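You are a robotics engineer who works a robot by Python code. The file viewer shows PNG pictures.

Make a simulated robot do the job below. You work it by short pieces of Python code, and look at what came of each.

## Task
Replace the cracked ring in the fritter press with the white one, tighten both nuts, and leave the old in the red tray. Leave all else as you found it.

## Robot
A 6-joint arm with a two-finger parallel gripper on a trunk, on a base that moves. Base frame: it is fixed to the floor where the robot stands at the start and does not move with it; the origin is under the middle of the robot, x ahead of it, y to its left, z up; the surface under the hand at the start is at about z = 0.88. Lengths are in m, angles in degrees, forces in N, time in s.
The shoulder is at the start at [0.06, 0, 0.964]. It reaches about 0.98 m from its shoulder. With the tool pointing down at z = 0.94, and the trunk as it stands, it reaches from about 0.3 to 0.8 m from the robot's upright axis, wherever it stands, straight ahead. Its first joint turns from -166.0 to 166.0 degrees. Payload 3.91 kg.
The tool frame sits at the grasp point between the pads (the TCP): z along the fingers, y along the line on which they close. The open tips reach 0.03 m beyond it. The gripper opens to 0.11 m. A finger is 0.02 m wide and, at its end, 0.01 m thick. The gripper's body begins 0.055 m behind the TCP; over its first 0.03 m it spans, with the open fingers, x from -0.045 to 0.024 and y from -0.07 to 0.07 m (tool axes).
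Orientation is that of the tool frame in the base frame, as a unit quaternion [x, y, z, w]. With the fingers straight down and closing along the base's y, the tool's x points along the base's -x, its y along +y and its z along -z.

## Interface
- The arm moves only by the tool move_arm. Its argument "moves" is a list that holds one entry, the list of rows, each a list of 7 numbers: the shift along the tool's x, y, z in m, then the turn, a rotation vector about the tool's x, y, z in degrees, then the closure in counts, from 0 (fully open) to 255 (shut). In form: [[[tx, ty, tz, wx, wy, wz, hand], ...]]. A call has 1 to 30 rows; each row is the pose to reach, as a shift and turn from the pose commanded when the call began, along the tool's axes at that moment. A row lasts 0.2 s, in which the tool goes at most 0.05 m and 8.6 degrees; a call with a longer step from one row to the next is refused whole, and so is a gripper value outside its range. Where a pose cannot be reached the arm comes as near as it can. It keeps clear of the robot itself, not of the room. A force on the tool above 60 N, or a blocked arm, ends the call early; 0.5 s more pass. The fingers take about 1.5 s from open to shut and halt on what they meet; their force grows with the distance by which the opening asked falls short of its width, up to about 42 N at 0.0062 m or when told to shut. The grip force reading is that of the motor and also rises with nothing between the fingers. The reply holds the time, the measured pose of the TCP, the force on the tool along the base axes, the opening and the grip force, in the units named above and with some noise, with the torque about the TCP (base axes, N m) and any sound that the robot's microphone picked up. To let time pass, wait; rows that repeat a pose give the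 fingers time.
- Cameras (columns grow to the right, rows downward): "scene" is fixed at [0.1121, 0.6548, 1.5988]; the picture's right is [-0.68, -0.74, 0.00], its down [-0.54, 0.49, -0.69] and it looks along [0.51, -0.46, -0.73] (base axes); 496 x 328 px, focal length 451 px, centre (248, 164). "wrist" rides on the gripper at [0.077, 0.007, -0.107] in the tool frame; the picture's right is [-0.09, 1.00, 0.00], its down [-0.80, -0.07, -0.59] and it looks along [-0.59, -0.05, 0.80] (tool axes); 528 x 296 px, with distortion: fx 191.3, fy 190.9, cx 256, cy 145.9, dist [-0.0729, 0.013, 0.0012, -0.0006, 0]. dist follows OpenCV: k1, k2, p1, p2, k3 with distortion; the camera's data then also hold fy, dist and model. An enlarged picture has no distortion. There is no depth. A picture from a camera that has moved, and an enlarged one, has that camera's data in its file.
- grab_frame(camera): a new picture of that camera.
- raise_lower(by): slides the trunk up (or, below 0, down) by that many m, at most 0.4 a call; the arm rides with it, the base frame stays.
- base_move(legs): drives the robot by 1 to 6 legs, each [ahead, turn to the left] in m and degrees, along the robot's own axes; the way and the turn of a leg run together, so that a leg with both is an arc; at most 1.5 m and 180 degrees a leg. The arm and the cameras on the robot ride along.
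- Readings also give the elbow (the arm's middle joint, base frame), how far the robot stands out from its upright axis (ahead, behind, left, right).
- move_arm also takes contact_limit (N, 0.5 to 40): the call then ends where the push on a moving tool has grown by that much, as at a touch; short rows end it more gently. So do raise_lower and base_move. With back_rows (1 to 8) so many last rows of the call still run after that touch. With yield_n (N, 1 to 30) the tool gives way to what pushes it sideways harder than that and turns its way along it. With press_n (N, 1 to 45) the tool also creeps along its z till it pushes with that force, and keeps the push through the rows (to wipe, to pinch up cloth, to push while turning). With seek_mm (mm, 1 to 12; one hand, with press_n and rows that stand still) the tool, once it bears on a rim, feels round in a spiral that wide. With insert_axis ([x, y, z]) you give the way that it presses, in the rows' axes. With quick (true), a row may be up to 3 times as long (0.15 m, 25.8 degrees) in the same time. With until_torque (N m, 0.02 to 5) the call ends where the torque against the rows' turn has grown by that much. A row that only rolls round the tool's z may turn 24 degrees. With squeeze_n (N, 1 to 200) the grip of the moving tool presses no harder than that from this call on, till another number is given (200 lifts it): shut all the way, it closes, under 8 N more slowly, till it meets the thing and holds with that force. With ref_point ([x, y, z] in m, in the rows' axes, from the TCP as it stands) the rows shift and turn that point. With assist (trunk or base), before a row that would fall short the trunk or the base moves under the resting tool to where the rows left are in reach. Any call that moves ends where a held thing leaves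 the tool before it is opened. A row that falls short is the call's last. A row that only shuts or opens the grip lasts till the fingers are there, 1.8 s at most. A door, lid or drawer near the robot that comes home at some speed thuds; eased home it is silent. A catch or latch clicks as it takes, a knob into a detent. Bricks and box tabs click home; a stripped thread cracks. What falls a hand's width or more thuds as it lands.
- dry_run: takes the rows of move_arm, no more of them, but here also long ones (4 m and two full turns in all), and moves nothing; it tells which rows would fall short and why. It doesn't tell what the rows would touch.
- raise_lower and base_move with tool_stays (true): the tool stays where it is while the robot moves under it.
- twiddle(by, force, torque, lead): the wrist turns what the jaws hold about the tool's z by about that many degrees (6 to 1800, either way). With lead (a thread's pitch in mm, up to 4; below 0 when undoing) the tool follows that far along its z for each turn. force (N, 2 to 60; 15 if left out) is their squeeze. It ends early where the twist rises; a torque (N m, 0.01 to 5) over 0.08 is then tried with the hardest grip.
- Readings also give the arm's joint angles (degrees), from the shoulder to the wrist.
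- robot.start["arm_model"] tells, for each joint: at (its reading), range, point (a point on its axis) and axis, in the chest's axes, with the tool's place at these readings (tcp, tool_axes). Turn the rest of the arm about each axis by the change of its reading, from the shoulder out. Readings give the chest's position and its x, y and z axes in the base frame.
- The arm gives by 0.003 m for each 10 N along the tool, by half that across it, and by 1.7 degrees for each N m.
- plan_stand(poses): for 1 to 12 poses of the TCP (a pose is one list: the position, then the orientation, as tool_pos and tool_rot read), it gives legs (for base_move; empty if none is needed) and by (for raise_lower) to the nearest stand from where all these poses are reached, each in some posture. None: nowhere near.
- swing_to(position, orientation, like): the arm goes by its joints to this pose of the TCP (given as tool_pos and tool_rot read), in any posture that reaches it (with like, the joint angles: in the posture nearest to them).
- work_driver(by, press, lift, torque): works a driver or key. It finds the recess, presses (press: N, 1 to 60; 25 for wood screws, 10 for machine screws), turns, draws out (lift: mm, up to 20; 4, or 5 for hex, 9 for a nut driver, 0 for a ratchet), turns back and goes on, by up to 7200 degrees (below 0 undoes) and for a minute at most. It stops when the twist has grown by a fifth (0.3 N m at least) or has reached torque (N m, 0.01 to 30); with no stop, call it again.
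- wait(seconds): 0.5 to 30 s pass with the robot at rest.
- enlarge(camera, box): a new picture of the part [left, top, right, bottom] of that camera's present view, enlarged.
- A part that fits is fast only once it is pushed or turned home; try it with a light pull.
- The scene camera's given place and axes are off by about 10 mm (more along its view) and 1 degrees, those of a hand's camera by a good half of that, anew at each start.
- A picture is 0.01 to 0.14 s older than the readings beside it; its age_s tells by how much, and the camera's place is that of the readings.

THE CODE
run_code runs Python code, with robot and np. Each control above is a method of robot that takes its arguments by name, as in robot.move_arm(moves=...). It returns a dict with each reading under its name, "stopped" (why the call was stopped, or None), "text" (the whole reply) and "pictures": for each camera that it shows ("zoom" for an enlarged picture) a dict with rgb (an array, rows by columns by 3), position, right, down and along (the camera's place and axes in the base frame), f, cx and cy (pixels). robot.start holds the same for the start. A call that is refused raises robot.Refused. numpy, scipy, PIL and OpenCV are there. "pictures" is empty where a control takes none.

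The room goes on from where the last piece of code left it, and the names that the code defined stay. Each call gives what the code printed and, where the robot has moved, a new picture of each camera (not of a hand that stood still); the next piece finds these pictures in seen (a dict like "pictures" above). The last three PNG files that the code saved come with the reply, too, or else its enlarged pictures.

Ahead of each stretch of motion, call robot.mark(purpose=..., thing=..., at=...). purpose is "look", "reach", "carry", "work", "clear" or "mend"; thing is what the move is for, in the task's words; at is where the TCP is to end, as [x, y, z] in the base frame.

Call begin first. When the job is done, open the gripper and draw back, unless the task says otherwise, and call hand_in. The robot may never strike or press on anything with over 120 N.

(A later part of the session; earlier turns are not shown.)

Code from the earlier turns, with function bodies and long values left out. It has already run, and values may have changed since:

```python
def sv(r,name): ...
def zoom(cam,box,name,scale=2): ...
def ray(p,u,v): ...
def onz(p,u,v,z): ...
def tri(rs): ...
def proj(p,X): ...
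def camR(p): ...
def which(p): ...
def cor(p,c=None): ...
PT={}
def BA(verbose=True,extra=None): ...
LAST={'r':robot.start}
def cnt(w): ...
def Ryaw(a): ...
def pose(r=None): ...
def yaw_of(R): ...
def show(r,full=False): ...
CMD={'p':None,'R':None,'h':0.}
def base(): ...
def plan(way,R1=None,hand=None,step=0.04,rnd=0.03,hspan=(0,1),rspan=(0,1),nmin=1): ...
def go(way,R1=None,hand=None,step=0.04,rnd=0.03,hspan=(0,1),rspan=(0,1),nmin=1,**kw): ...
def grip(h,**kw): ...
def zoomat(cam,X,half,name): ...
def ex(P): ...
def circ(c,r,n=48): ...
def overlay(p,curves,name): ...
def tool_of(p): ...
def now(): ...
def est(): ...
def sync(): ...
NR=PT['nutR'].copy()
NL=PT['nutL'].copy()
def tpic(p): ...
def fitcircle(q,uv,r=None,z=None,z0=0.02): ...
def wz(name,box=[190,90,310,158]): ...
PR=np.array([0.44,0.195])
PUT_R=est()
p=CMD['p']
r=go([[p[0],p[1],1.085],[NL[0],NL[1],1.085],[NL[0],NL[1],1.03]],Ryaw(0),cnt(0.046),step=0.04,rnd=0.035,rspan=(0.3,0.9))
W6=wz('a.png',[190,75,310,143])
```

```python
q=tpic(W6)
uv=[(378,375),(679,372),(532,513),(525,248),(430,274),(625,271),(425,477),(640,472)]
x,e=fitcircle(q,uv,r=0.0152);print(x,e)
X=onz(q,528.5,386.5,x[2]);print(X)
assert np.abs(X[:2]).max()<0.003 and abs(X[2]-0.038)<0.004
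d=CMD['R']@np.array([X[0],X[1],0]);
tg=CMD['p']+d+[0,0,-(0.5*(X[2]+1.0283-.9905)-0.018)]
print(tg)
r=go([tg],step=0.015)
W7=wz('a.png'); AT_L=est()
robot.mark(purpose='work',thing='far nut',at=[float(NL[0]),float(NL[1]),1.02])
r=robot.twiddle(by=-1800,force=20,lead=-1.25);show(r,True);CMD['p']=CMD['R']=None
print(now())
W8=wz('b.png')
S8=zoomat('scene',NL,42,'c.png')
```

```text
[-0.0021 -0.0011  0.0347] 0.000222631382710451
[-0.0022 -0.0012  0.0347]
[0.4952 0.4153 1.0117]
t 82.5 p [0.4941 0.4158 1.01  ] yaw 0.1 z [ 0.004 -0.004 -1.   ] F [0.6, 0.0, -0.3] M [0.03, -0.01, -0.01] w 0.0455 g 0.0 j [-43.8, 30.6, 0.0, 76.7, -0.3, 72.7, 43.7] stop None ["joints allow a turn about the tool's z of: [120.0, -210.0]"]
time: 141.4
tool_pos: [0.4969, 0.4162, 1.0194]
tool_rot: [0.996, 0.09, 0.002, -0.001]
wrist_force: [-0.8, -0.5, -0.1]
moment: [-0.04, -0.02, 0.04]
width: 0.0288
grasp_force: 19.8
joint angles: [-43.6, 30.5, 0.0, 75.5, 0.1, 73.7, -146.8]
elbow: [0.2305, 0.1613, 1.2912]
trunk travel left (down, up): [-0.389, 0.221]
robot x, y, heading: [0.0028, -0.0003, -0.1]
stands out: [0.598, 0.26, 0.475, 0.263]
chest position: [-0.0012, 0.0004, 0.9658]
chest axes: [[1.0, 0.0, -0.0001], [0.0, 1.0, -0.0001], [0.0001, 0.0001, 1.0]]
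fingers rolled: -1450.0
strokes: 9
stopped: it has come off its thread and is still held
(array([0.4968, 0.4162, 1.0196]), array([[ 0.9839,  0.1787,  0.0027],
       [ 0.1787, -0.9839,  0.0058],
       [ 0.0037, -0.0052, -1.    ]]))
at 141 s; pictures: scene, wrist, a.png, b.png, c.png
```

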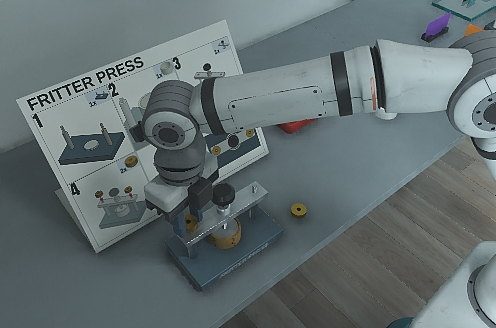

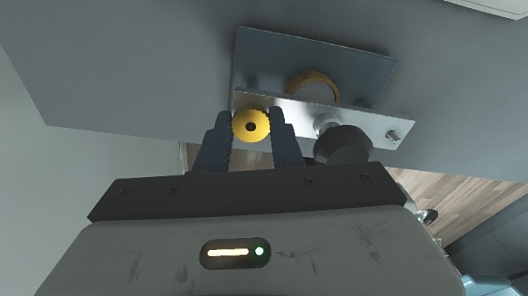

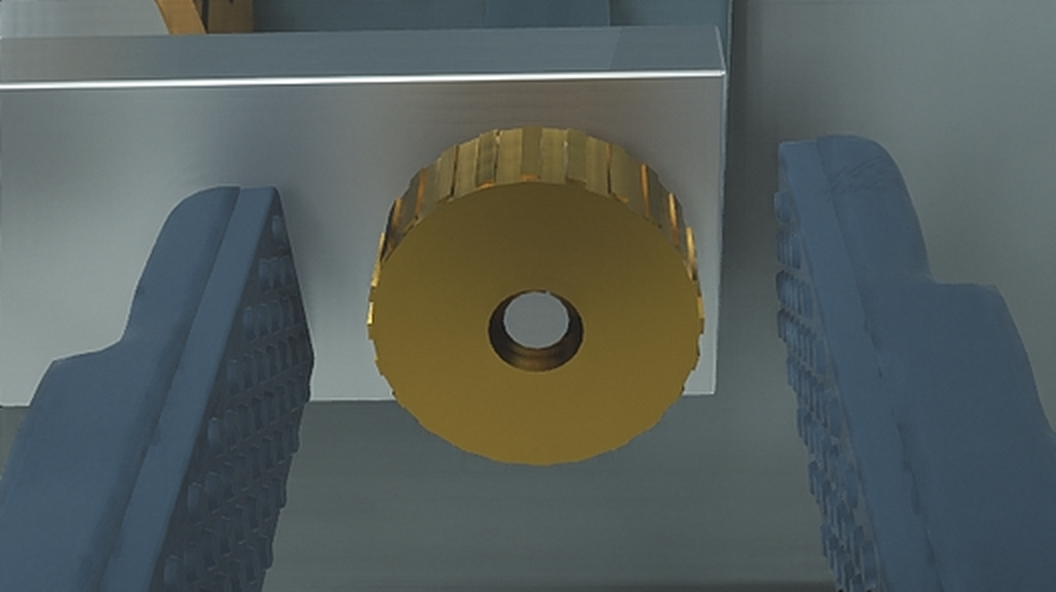

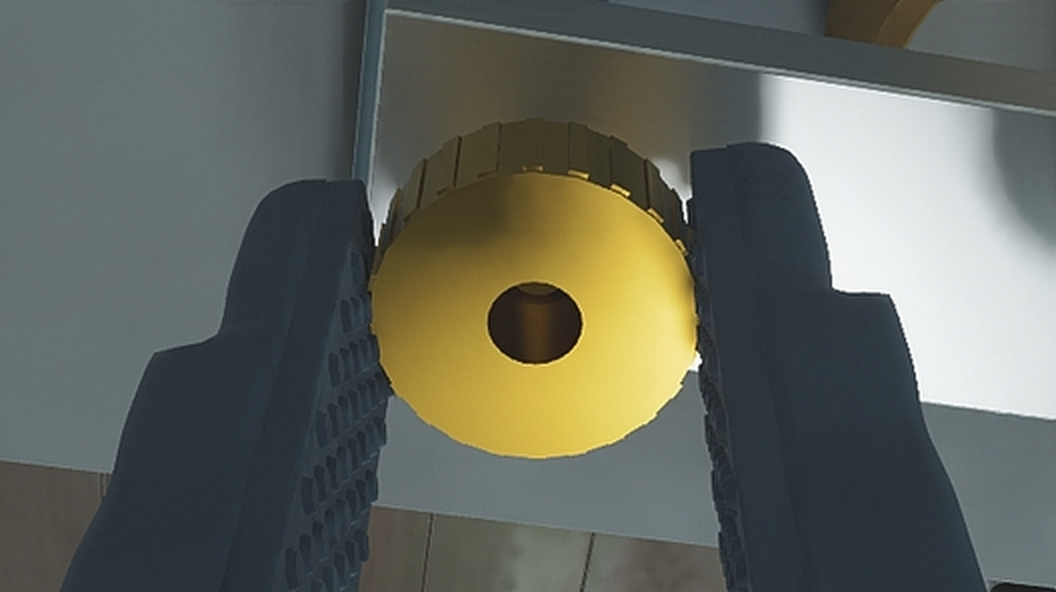

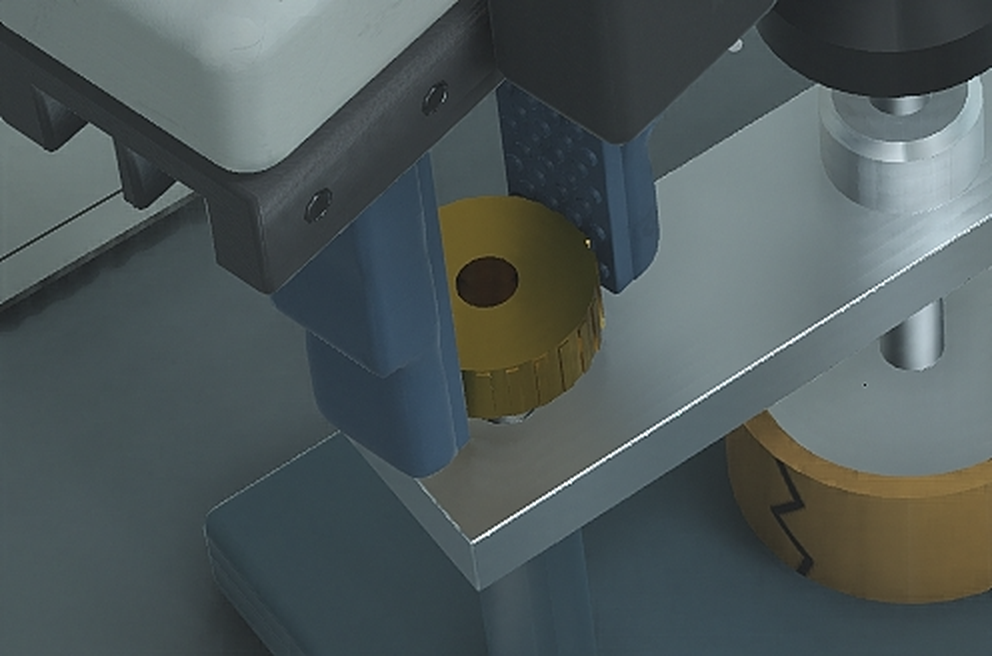

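```python
OFF_L=est(); sync(); CMD['h']=255.
PL=np.array([0.52,0.182])
robot.mark(purpose='carry',thing='far nut',at=[0.52,0.182,0.914])
p=CMD['p']
r=go([[p[0],p[1],1.09],[PL[0],PL[1],1.09],[PL[0],PL[1],0.922]],Ryaw(90),255,step=0.04,rnd=0.035,rspan=(0.08,0.8),squeeze_n=20)
r=go([[PL[0],PL[1],0.907]],step=0.003,contact_limit=3)
PUT_L=est();print(PUT_L)
W9=wz('a.png')
S9=zoomat('scene',NL,42,'b.png')
S9k=zoomat('scene',PT['knob']-[0,0,.06],70,'c.png')
```

```text
t 146.6 p [0.5198 0.1819 0.9228] yaw 90.2 z [ 0.     -0.0028 -1.    ] F [-0.5, -0.3, -1.0] M [0.02, -0.02, -0.01] w 0.0288 g 19.8 j [-21.6, 21.1, 0.0, 106.6, -0.2, 52.3, -68.6] stop None ["joints allow a turn about the tool's z of: [240.0, -100.0]"]
t 148.3 p [0.5201 0.1813 0.9146] yaw 90.2 z [ 0.     -0.0028 -1.    ] F [-0.4, -0.2, 1.7] M [-0.01, -0.01, -0.03] w 0.0288 g 19.6 j [-21.6, 21.7, 0.0, 107.2, -0.2, 51.1, -68.6] stop stopped in row 6: the force on the tool changed by as much as was asked; the commanded pose now lies on the row's line, as far along as the tool got ["joints allow a turn about the tool's z of: [240.0, -100.0]", "stopped in row 6: the force on the tool changed by as much as was asked; the commanded pose now lies on the row's line, as far along as the tool got"]
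(array([0.5204, 0.1807, 0.9145]), array([[ 0.0046, -1.    ,  0.0005],
       [-1.    , -0.0046, -0.0026],
       [ 0.0026, -0.0005, -1.    ]]))
at 148 s; pictures: scene, wrist, a.png, b.png, c.png
```

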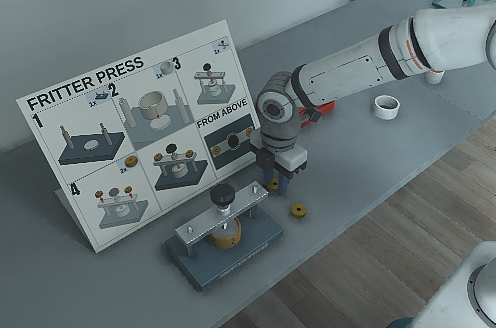

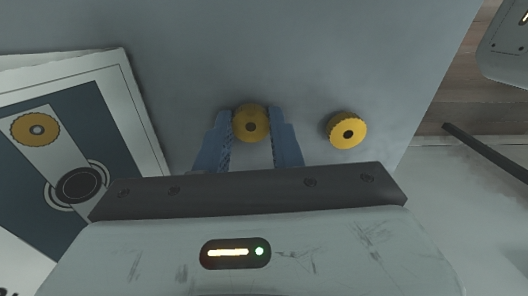

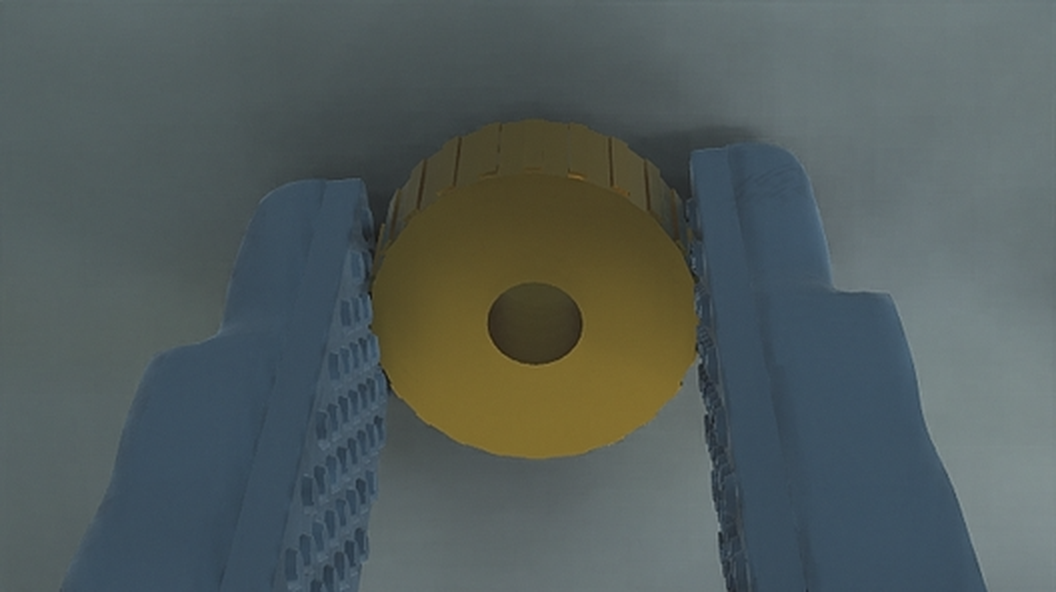

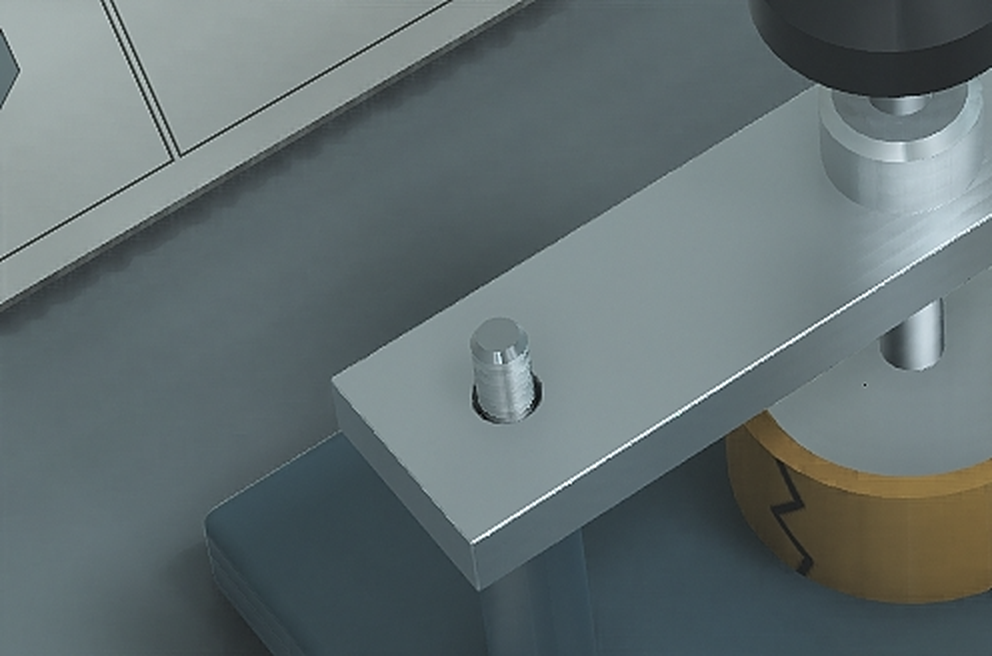

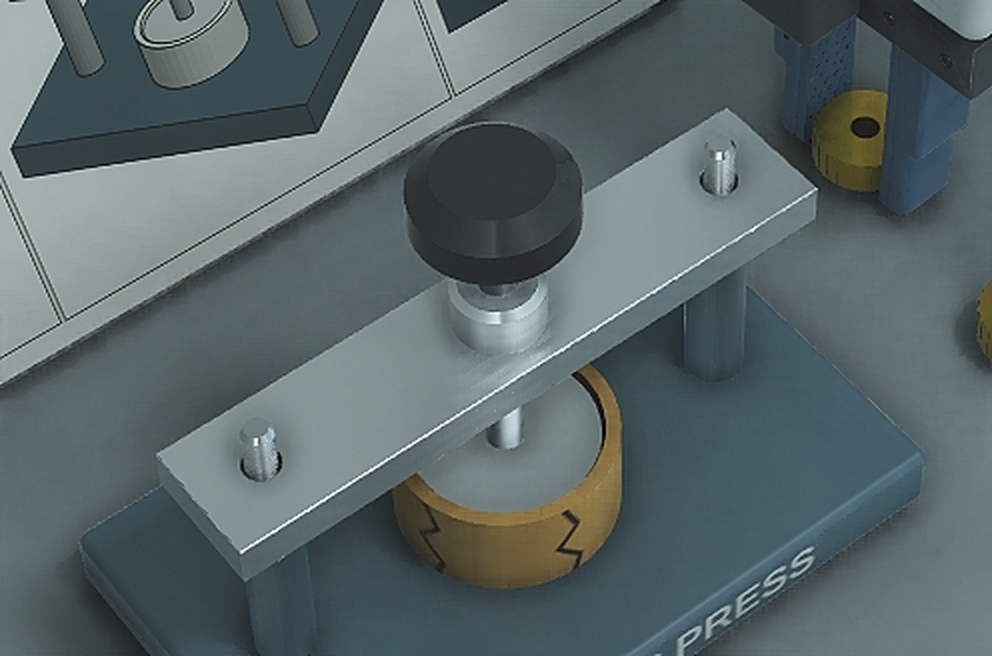

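```python
sync()
robot.mark(purpose='clear',thing='far nut',at=[0.52,0.181,1.07])
grip(cnt(0.046))
K=np.array([0.4890,0.3463]);YAW=-3.8
robot.mark(purpose='reach',thing='crossbar of the fritter press',at=[*map(float,K),1.036])
p=CMD['p']
r=go([[p[0],p[1],1.095],[K[0],K[1],1.095],[K[0],K[1],1.05]],Ryaw(YAW),cnt(0.062),step=0.04,rnd=0.03,rspan=(0.3,0.88),hspan=(0.2,0.7))
print(now())
W10=wz('a.png',[180,80,320,158])
W10b=wz('b.png',[110,30,400,190])
```

```text
t 148.8 p [0.5202 0.1813 0.9143] yaw 90.2 z [ 0.     -0.0028 -1.    ] F [0.5, 0.0, -0.1] M [-0.02, 0.0, -0.03] w 0.0459 g 0.0 j [-21.6, 21.8, 0.0, 107.2, -0.2, 51.1, -68.6] stop None ['mean force: [-0.25, 0.19, 0.74]', "joints allow a turn about the tool's z of: [240.0, -100.0]"]
t 154.7 p [0.489  0.3462 1.0506] yaw -3.9 z [-0.0039  0.0041 -1.    ] F [-0.5, -0.1, 0.5] M [0.01, 0.01, 0.0] w 0.061 g 0.1 j [-38.8, 22.0, 0.0, 84.1, 0.2, 73.9, 42.6] stop None ["joints allow a turn about the tool's z of: [130.0, -210.0]"]
(array([0.4886, 0.3457, 1.0493]), array([[-0.9976,  0.0687, -0.0008],
       [ 0.0687,  0.9976,  0.0035],
       [ 0.0011,  0.0035, -1.    ]]))
at 155 s; pictures: scene, wrist, a.png, b.png
```

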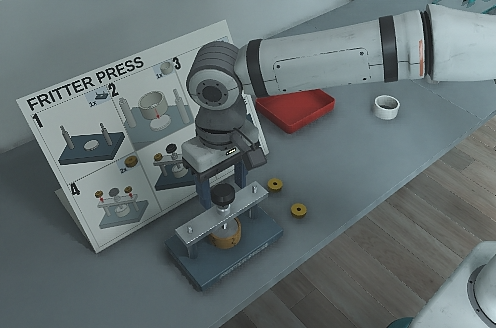

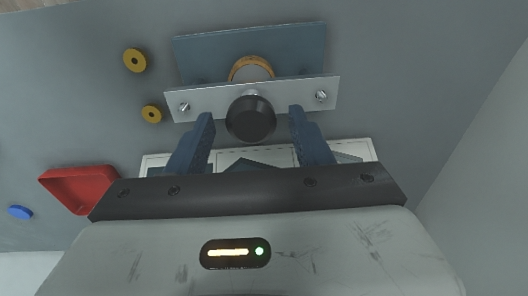

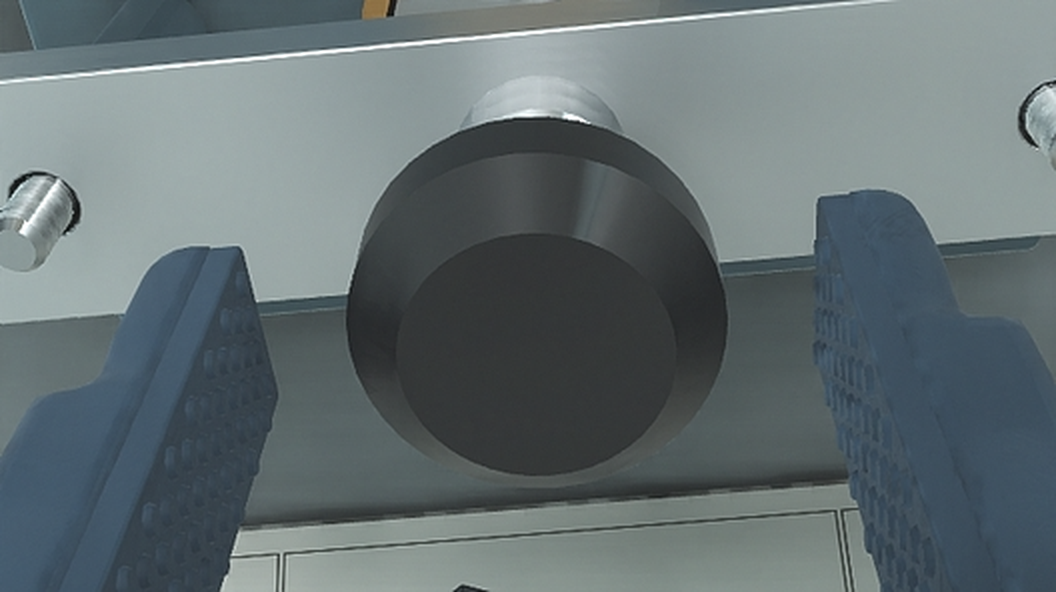

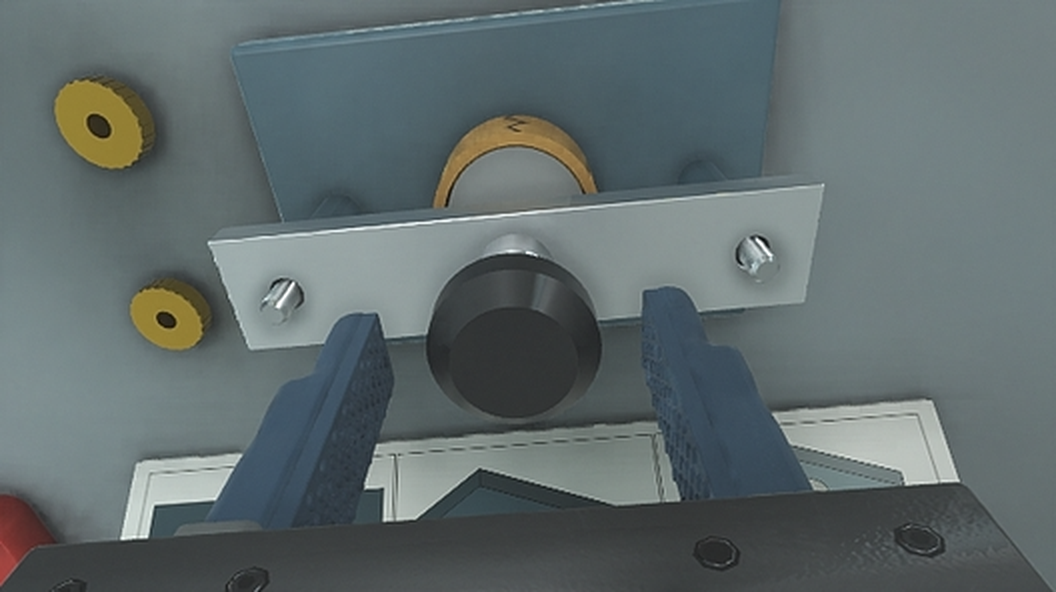

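```python
q=tpic(W10)
print(fitcircle(q,[(397,355),(677,352),(537,233),(538,475)],z=0.0205))
print(fitcircle(q,[(347,320),(727,316),(537,153),(538,487)],r=0.021))
q=tpic(W10b)
C4=[(208,242),(824,184),(806,301),(249,350)]
for z in (.074,.076,.078):
    P=np.array([onz(q,*c,z) for c in C4]);print(z,P.mean(0),np.linalg.norm(P-np.roll(P,1,0),axis=1),np.degrees(np.arctan2(*(P[1]+P[2]-P[0]-P[3])[:2])))
print(onz(q,274,314,.062),onz(q,766,271,.062))
```

```text
(array([-0.0021,  0.    ,  0.015 ]), np.float64(5.320095079843537e-05))
(array([-0.002 , -0.    ,  0.0265]), np.float64(5.1445103569632044e-05))
0.074 [-0.0011 -0.0002  0.074 ] [0.0356 0.1758 0.0352 0.1766] 0.35496799701472787
0.076 [-0.0019 -0.0004  0.076 ] [0.036  0.1777 0.0356 0.1785] 0.3549679970147291
0.078 [-0.0028 -0.0005  0.078 ] [0.0364 0.1796 0.036  0.1804] 0.3549679970147314
[-0.0026 -0.0709  0.062 ] [-0.002   0.0704  0.062 ]
at 155 s; pictures: none, as the robot has not moved
```

```python
tg=CMD['p']+CMD['R']@np.array([-0.0019,0,0])+[0,0,-.014]
r=go([tg],step=0.012)
W11=wz('a.png',[180,80,320,158])
grip(255,squeeze_n=200)
KNOB_CMD=(CMD['p'].copy(),CMD['R'].copy());KNOB_EST=est();KNOB_J=LAST['r']['joint angles'];print(KNOB_CMD,KNOB_EST)
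W12=wz('b.png',[180,80,320,158])
W12b=wz('c.png',[110,30,400,190])
W12l=wz('l.png',[130,80,220,131]);W12r=wz('r.png',[280,70,370,121])
S12=zoom('scene',[160,175,290,295],'s.png')
wz('b.png',[180,80,320,158]);wz('c.png',[110,30,400,190]);
```

```text
t 155.6 p [0.4905 0.3462 1.0348] yaw -3.9 z [-0.0039  0.0041 -1.    ] F [-0.4, -0.5, 0.7] M [-0.02, 0.02, 0.0] w 0.061 g 0.0 j [-38.7, 22.6, 0.0, 85.4, 0.3, 72.0, 42.5] stop None ["joints allow a turn about the tool's z of: [130.0, -210.0]"]
t 156.9 p [0.4915 0.3454 1.0346] yaw -3.9 z [-0.0039  0.0041 -1.    ] F [0.1, -0.3, -0.1] M [-0.01, 0.0, -0.01] w 0.041 g 41.7 j [-38.7, 22.7, 0.0, 85.4, 0.3, 71.9, 42.5] stop None ['mean force: [0.07, 0.12, 0.23]', "joints allow a turn about the tool's z of: [130.0, -210.0]"]
(array([0.4909, 0.3462, 1.036 ]), array([[-0.9978,  0.0663,  0.    ],
       [ 0.0663,  0.9978,  0.    ],
       [ 0.    ,  0.    , -1.    ]])) (array([0.4908, 0.3457, 1.035 ]), array([[-0.9977,  0.0675, -0.0026],
       [ 0.0675,  0.9977,  0.0031],
       [ 0.0028,  0.0029, -1.    ]]))
at 157 s; pictures: scene, wrist, s.png, b.png, c.png
```

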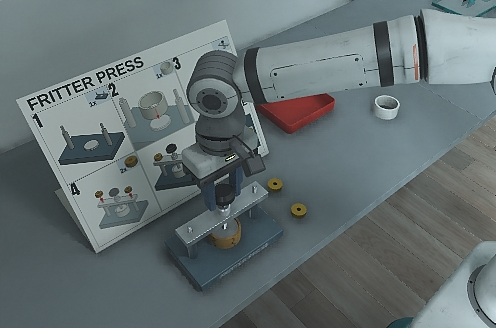

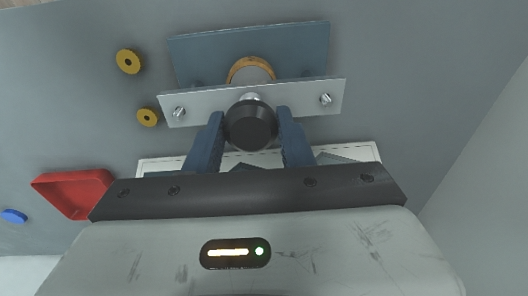

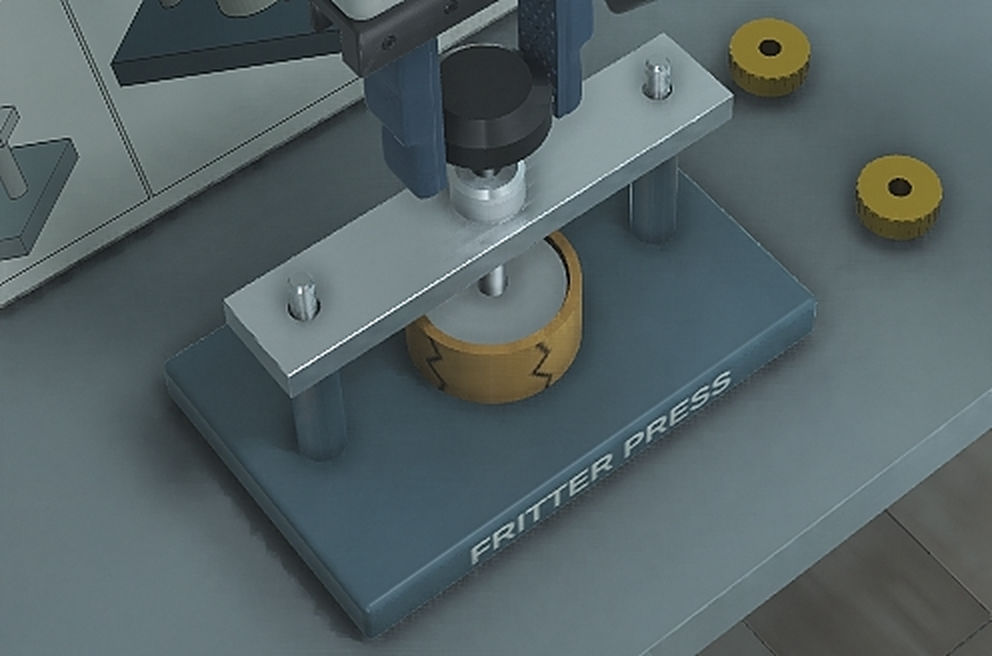

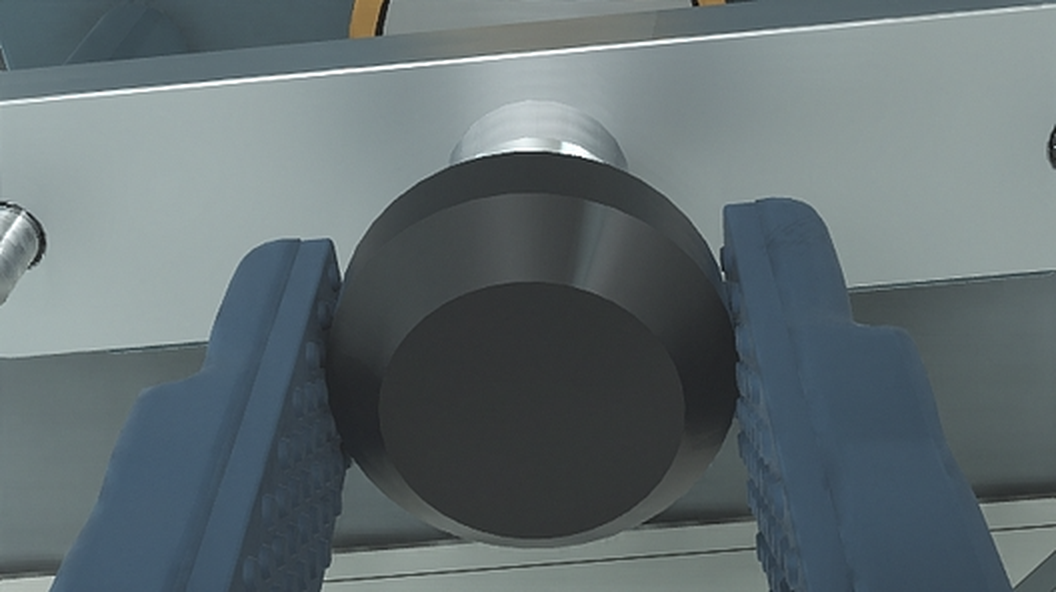

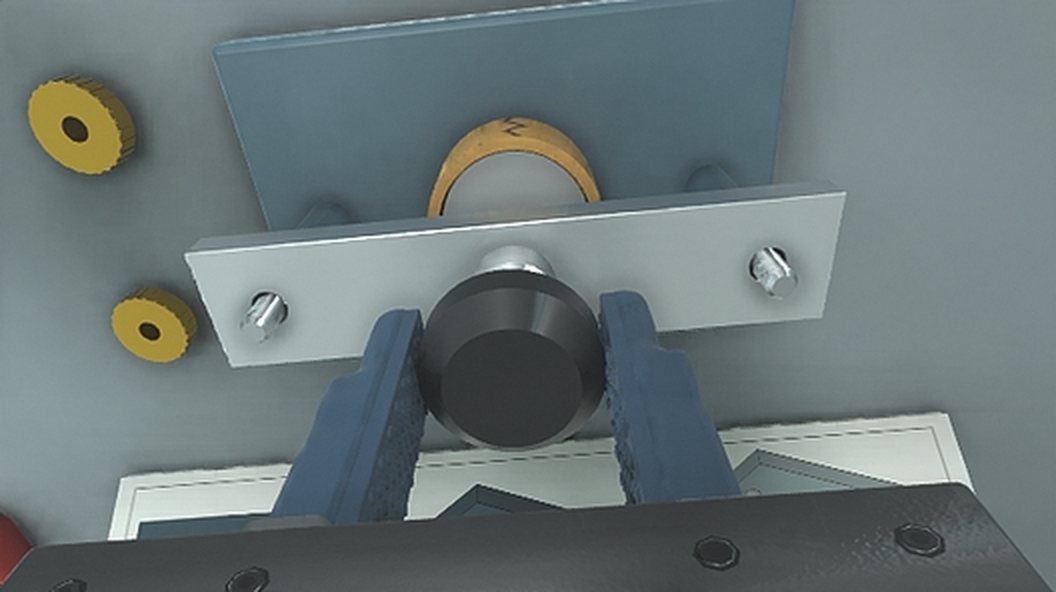

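```python
robot.mark(purpose='carry',thing='crossbar of the fritter press',at=[0.48,0.03,0.995])
r=go([CMD['p']+[0,0,.031]],step=0.005,contact_limit=12)
W13l=wz('l.png',[130,80,220,131]);W13r=wz('r.png',[280,70,370,121])
W13b=wz('c.png',[110,30,400,190])
S13=zoom('scene',[160,175,290,295],'s.png');LIFT_EST=est();print(LIFT_EST)
```

```text
t 159.1 p [0.4917 0.3471 1.0662] yaw -3.9 z [-0.0039  0.0041 -1.    ] F [-0.4, -0.3, -3.0] M [0.03, -0.03, -0.05] w 0.041 g 42.3 j [-38.7, 22.0, 0.0, 81.5, 0.3, 76.5, 42.6] stop None ["joints allow a turn about the tool's z of: [130.0, -210.0]"]
(array([0.4912, 0.3469, 1.0668]), array([[-0.9976,  0.0688, -0.0016],
       [ 0.0688,  0.9976,  0.0027],
       [ 0.0018,  0.0026, -1.    ]]))
at 159 s; pictures: scene, wrist, r.png, c.png, s.png
```

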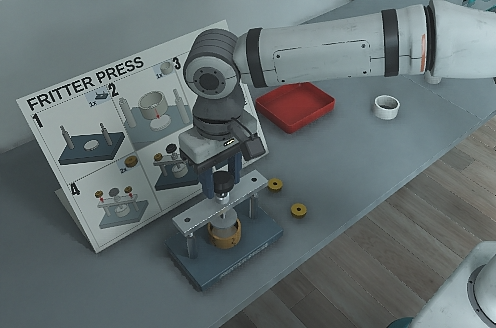

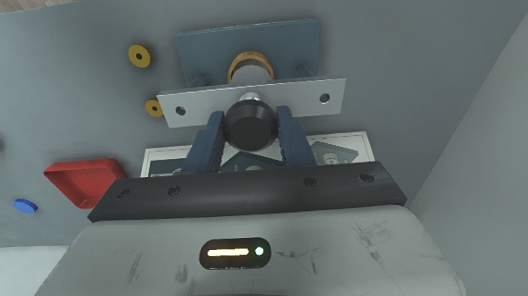

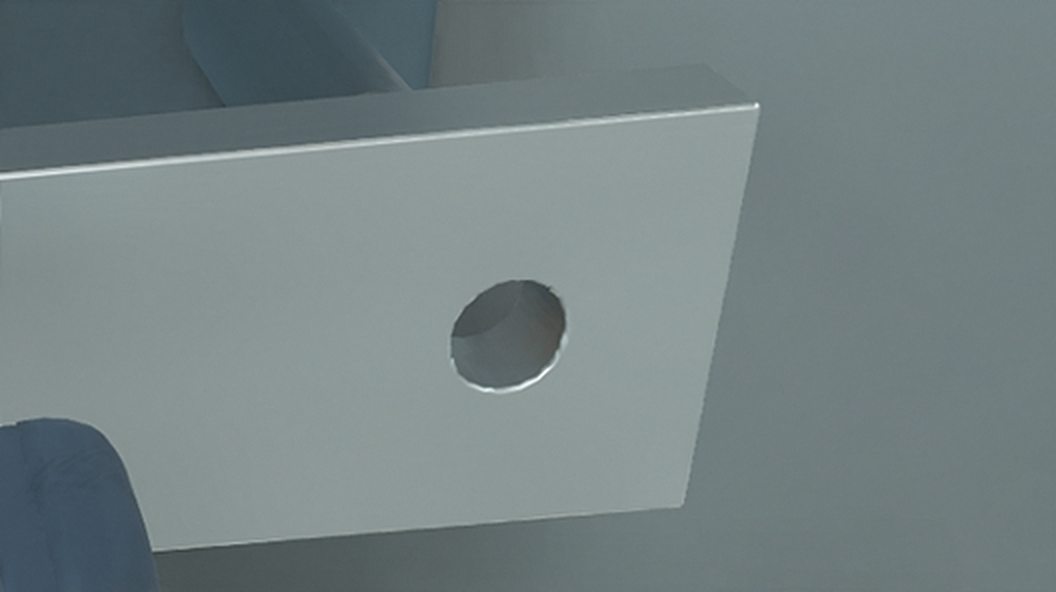

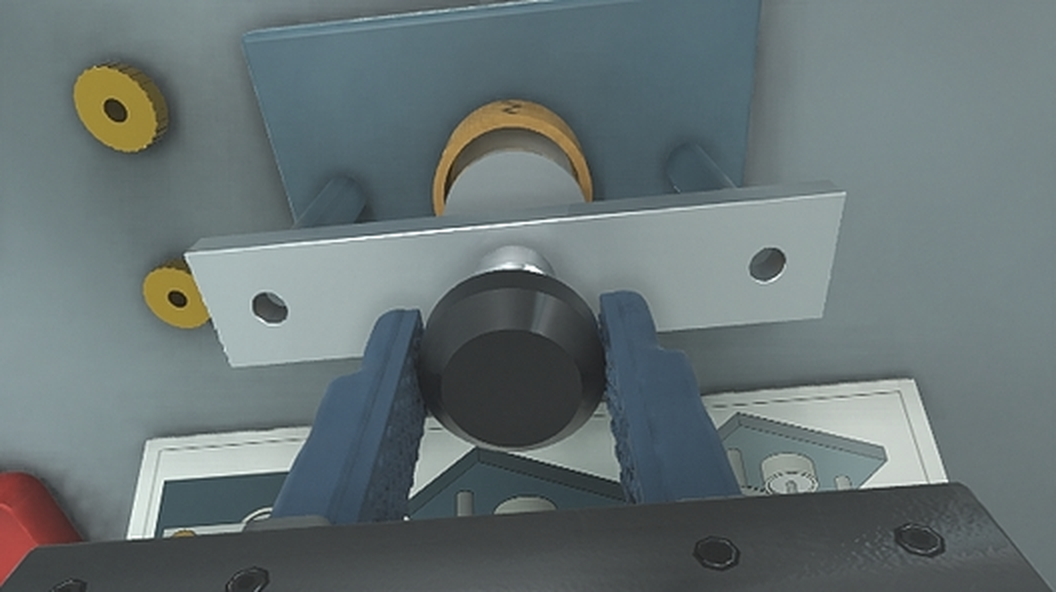

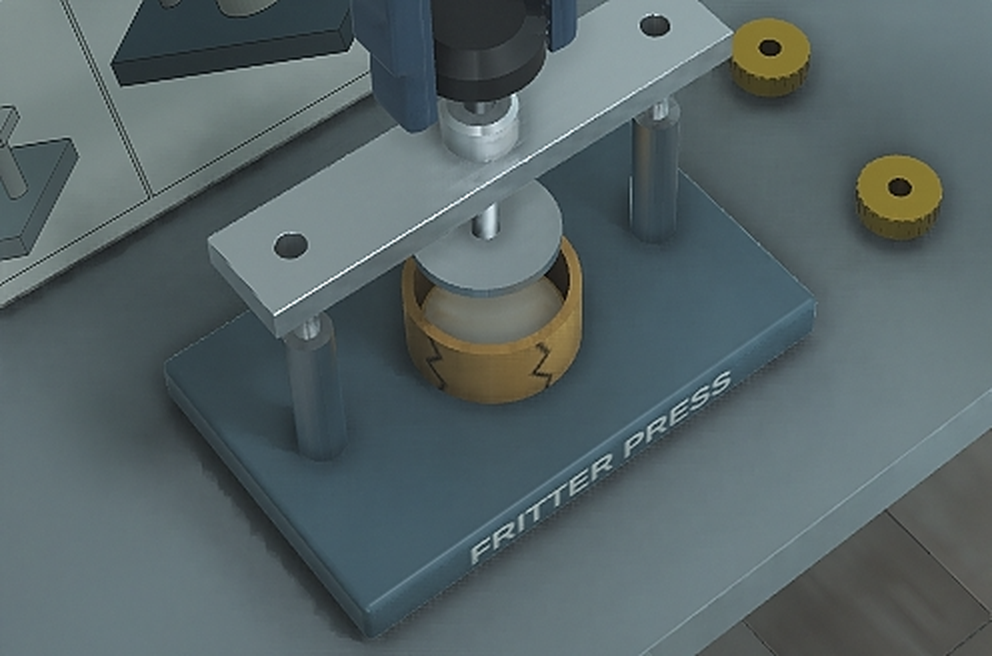

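```python
c=cor(S13);ctr=(NR+NL)/2
zs=np.arange(.94,.98,.0005);e=[np.linalg.norm(onz(c,487,230,z)[:2]-ctr[:2]) for z in zs];zd=zs[np.argmin(e)];print(zd,min(e))
drop=1.0665-(zd-0.004);print(drop)
assert 0.10<drop<0.125
PB=np.array([0.48,0.03]);p=CMD['p']
r=go([[p[0],p[1],1.135],[PB[0],PB[1],1.135],[PB[0],PB[1],0.882+drop+0.010]],step=0.035,rnd=0.025)
r=go([[PB[0],PB[1],0.882+drop-0.008]],step=0.003,contact_limit=4)
PUT_B=est();print(PUT_B)
W14b=wz('c.png',[110,30,400,190])
S14=zoomat('scene',[*PB,.93],60,'s.png')
```

```text
0.9549999999999983 0.0003720699705250548
0.11550000000000171
t 163.3 p [0.4791 0.0307 1.0064] yaw -3.9 z [-0.0039  0.0041 -1.    ] F [-0.1, 0.4, -2.6] M [0.0, 0.01, 0.02] w 0.041 g 41.5 j [-4.1, 5.9, 0.0, 113.3, 0.2, 61.0, 7.9] stop None ["joints allow a turn about the tool's z of: [160.0, -180.0]"]
t 165.2 p [0.479  0.0322 0.9934] yaw -3.9 z [-0.0039  0.0041 -1.    ] F [0.5, 0.5, -1.9] M [-0.01, 0.01, 0.0] w 0.041 g 41.9 j [-4.1, 6.9, 0.0, 114.2, 0.2, 59.1, 8.0] stop stopped in row 7: the force on the tool changed by as much as was asked; the commanded pose now lies on the row's line, as far along as the tool got ["joints allow a turn about the tool's z of: [160.0, -180.0]", "stopped in row 7: the force on the tool changed by as much as was asked; the commanded pose now lies on the row's line, as far along as the tool got"]
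(array([0.4793, 0.0313, 0.9939]), array([[-0.9976,  0.0697, -0.0029],
       [ 0.0697,  0.9976,  0.0027],
       [ 0.0031,  0.0025, -1.    ]]))
at 165 s; pictures: scene, wrist, c.png, s.png
```

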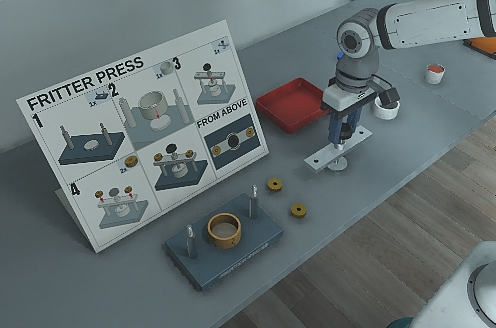

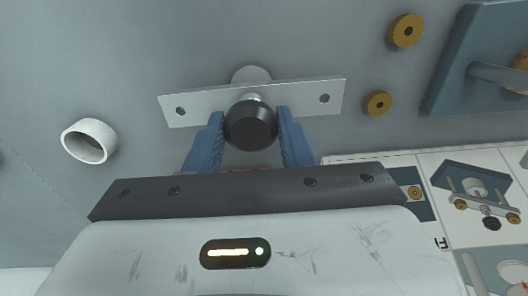

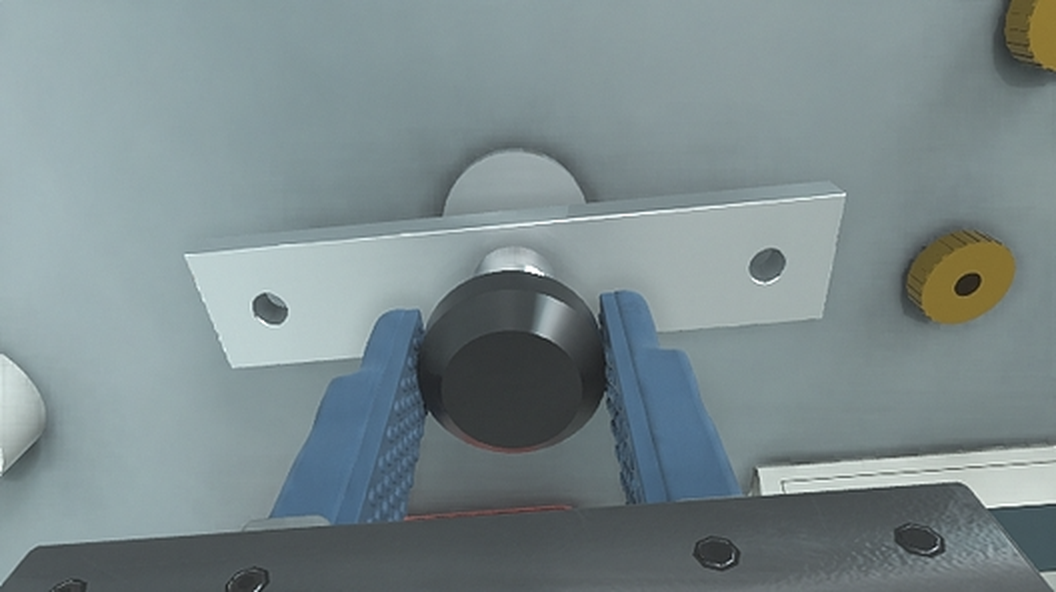

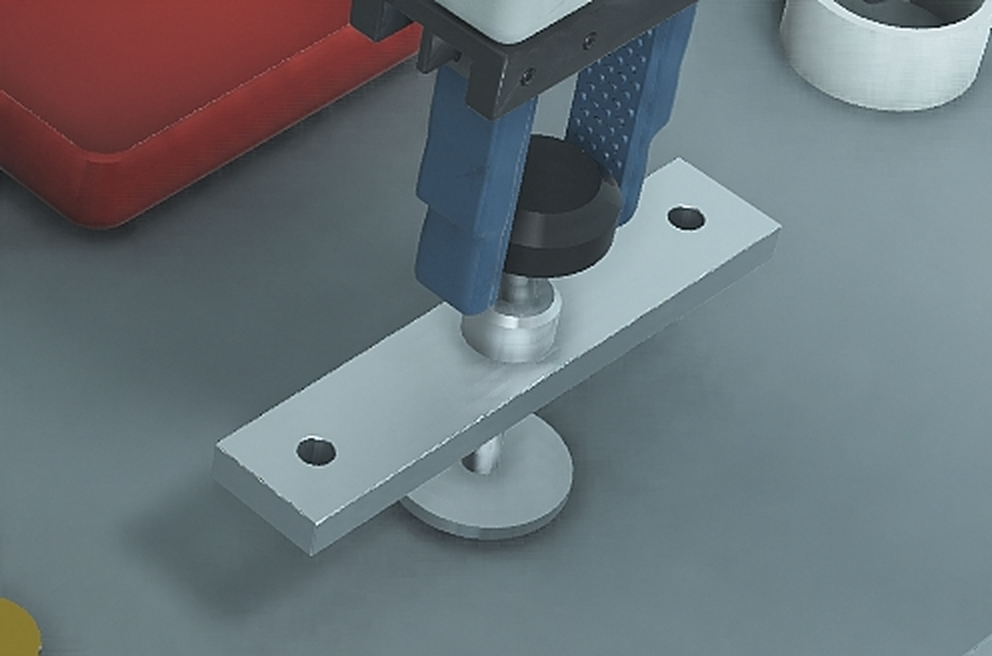

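```python
sync()
robot.mark(purpose='clear',thing='crossbar of the fritter press',at=[0.479,0.031,1.07])
grip(cnt(0.062))
W15b=wz('x.png',[110,30,400,190]);W15w=wz('w.png',[40,110,150,172]);PUT_B2=est()
RG=np.array([0.4900,0.3458])
robot.mark(purpose='reach',thing='cracked ring',at=[*map(float,RG),0.94])
p=CMD['p']
r=go([[p[0],p[1],1.065],[RG[0],RG[1],1.065],[RG[0],RG[1],0.975]],Ryaw(YAW+90),cnt(0.08),step=0.04,rnd=0.03,rspan=(0.13,0.85),hspan=(0.1,0.6))
print(est())
W16=wz('a.png',[180,65,320,143])
S16=zoom('scene',[160,175,290,295],'s.png')
```

```text
t 166.0 p [0.4803 0.0304 0.9928] yaw -3.9 z [-0.0039  0.0041 -1.    ] F [0.1, 0.7, -0.1] M [-0.01, -0.02, 0.0] w 0.0619 g 0.1 j [-4.1, 6.8, 0.0, 114.4, 0.2, 59.0, 7.9] stop None ['mean force: [0.06, 0.3, -0.54]', "joints allow a turn about the tool's z of: [160.0, -180.0]"]
t 170.6 p [0.4903 0.346  0.9729] yaw 86.4 z [ 0.0026 -0.0057 -1.    ] F [-0.3, 0.5, 0.0] M [0.0, 0.0, 0.04] w 0.0799 g 0.0 j [-38.9, 25.1, 0.0, 91.5, -0.3, 63.5, -47.3] stop None ["joints allow a turn about the tool's z of: [220.0, -120.0]"]
(array([0.4905, 0.345 , 0.9734]), array([[-0.0643, -0.9979,  0.0022],
       [-0.9979,  0.0643, -0.0047],
       [ 0.0046, -0.0025, -1.    ]]))
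at 171 s; pictures: scene, wrist, w.png, a.png, s.png
```

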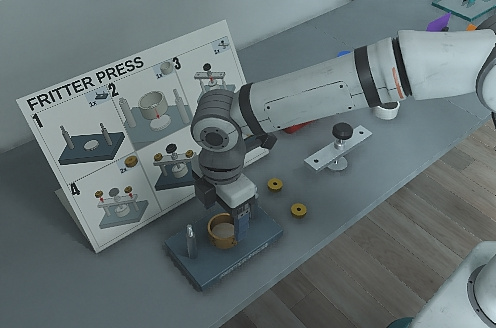

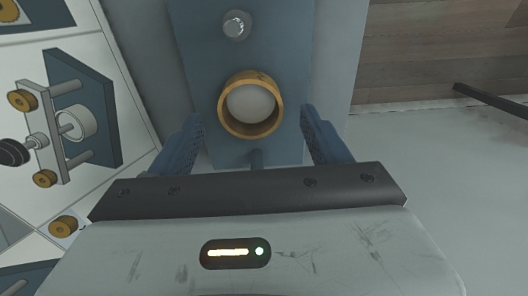

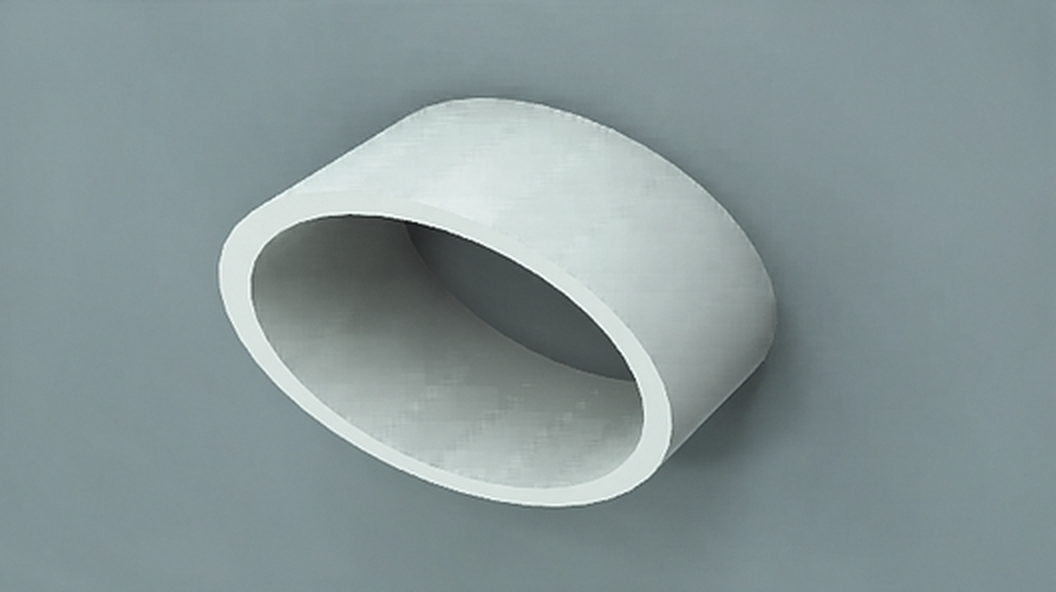

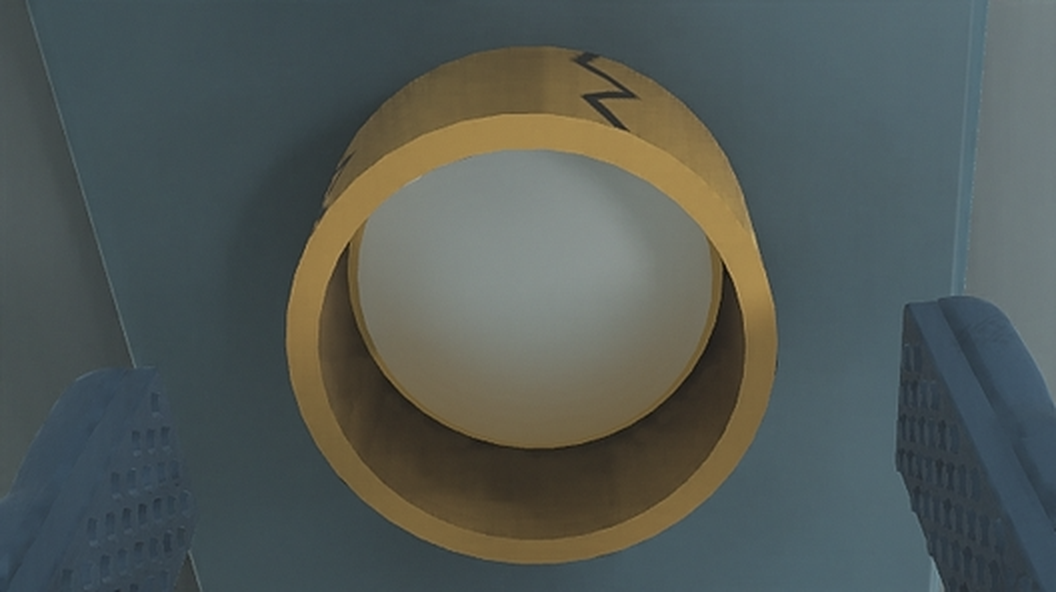

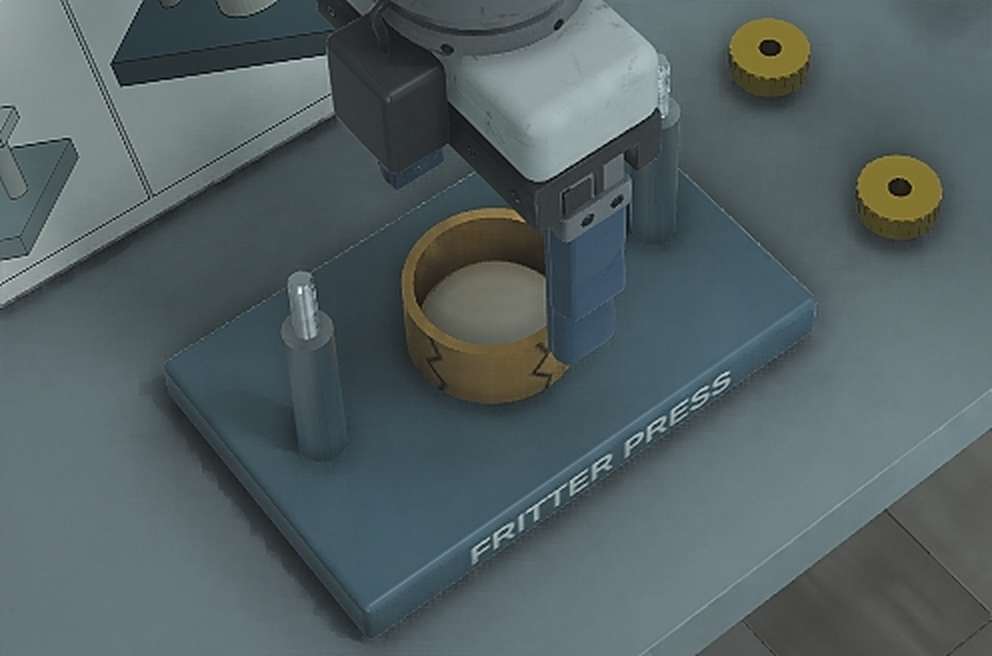

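```python
q=tpic(W16)
outer=[(286,335),(777,335),(532,564),(532,113)];inner=[(319,335),(745,335),(532,539),(532,149)]
x,e=fitcircle(q,outer,r=0.03,z0=.045);print(x,e);RX=x
print(fitcircle(q,outer,z=0.044),fitcircle(q,inner,z=x[2]))
for z in(.068,.07,.072):print('boss',fitcircle(q,[(358,270),(712,270),(535,441),(400,385),(668,386)],z=z))
print('bottom',fitcircle(q,[(532,46),(400,88),(668,94),(460,57),(610,59)],r=0.03,z0=.074))
c=cor(W15w)
print('white',fitcircle(c,[(219,270),(672,425),(555,506),(300,410),(430,480),(240,340),(640,485)],r=0.03,z0=.91),fitcircle(c,[(251,278),(644,415),(540,488),(355,214),(500,255),(600,330)],z=.912))
TR=zoom('scene',[245,68,345,140],'a.png')
```

```text
[-0.0013 -0.0009  0.0468] 3.2420621327254415e-05
(array([ 0.    , -0.0007,  0.0295]), np.float64(3.1857745309270304e-05)) (array([-0.0013, -0.0008,  0.026 ]), np.float64(6.72089048535937e-05))
boss (array([-0.0004, -0.0008,  0.0238]), np.float64(0.00017497910632709038))
boss (array([-0.0012, -0.0009,  0.0241]), np.float64(0.0001769625735591238))
boss (array([-0.002 , -0.0011,  0.0244]), np.float64(0.00017894771577487518))
bottom (array([-0.0019, -0.0013,  0.0781]), np.float64(7.86179687509254e-05))
white (array([ 0.5127, -0.2012,  0.9079]), np.float64(0.000317497798074276)) (array([ 0.5109, -0.1965,  0.0252]), np.float64(0.0002226446285766979))
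at 171 s; pictures: a.png
```

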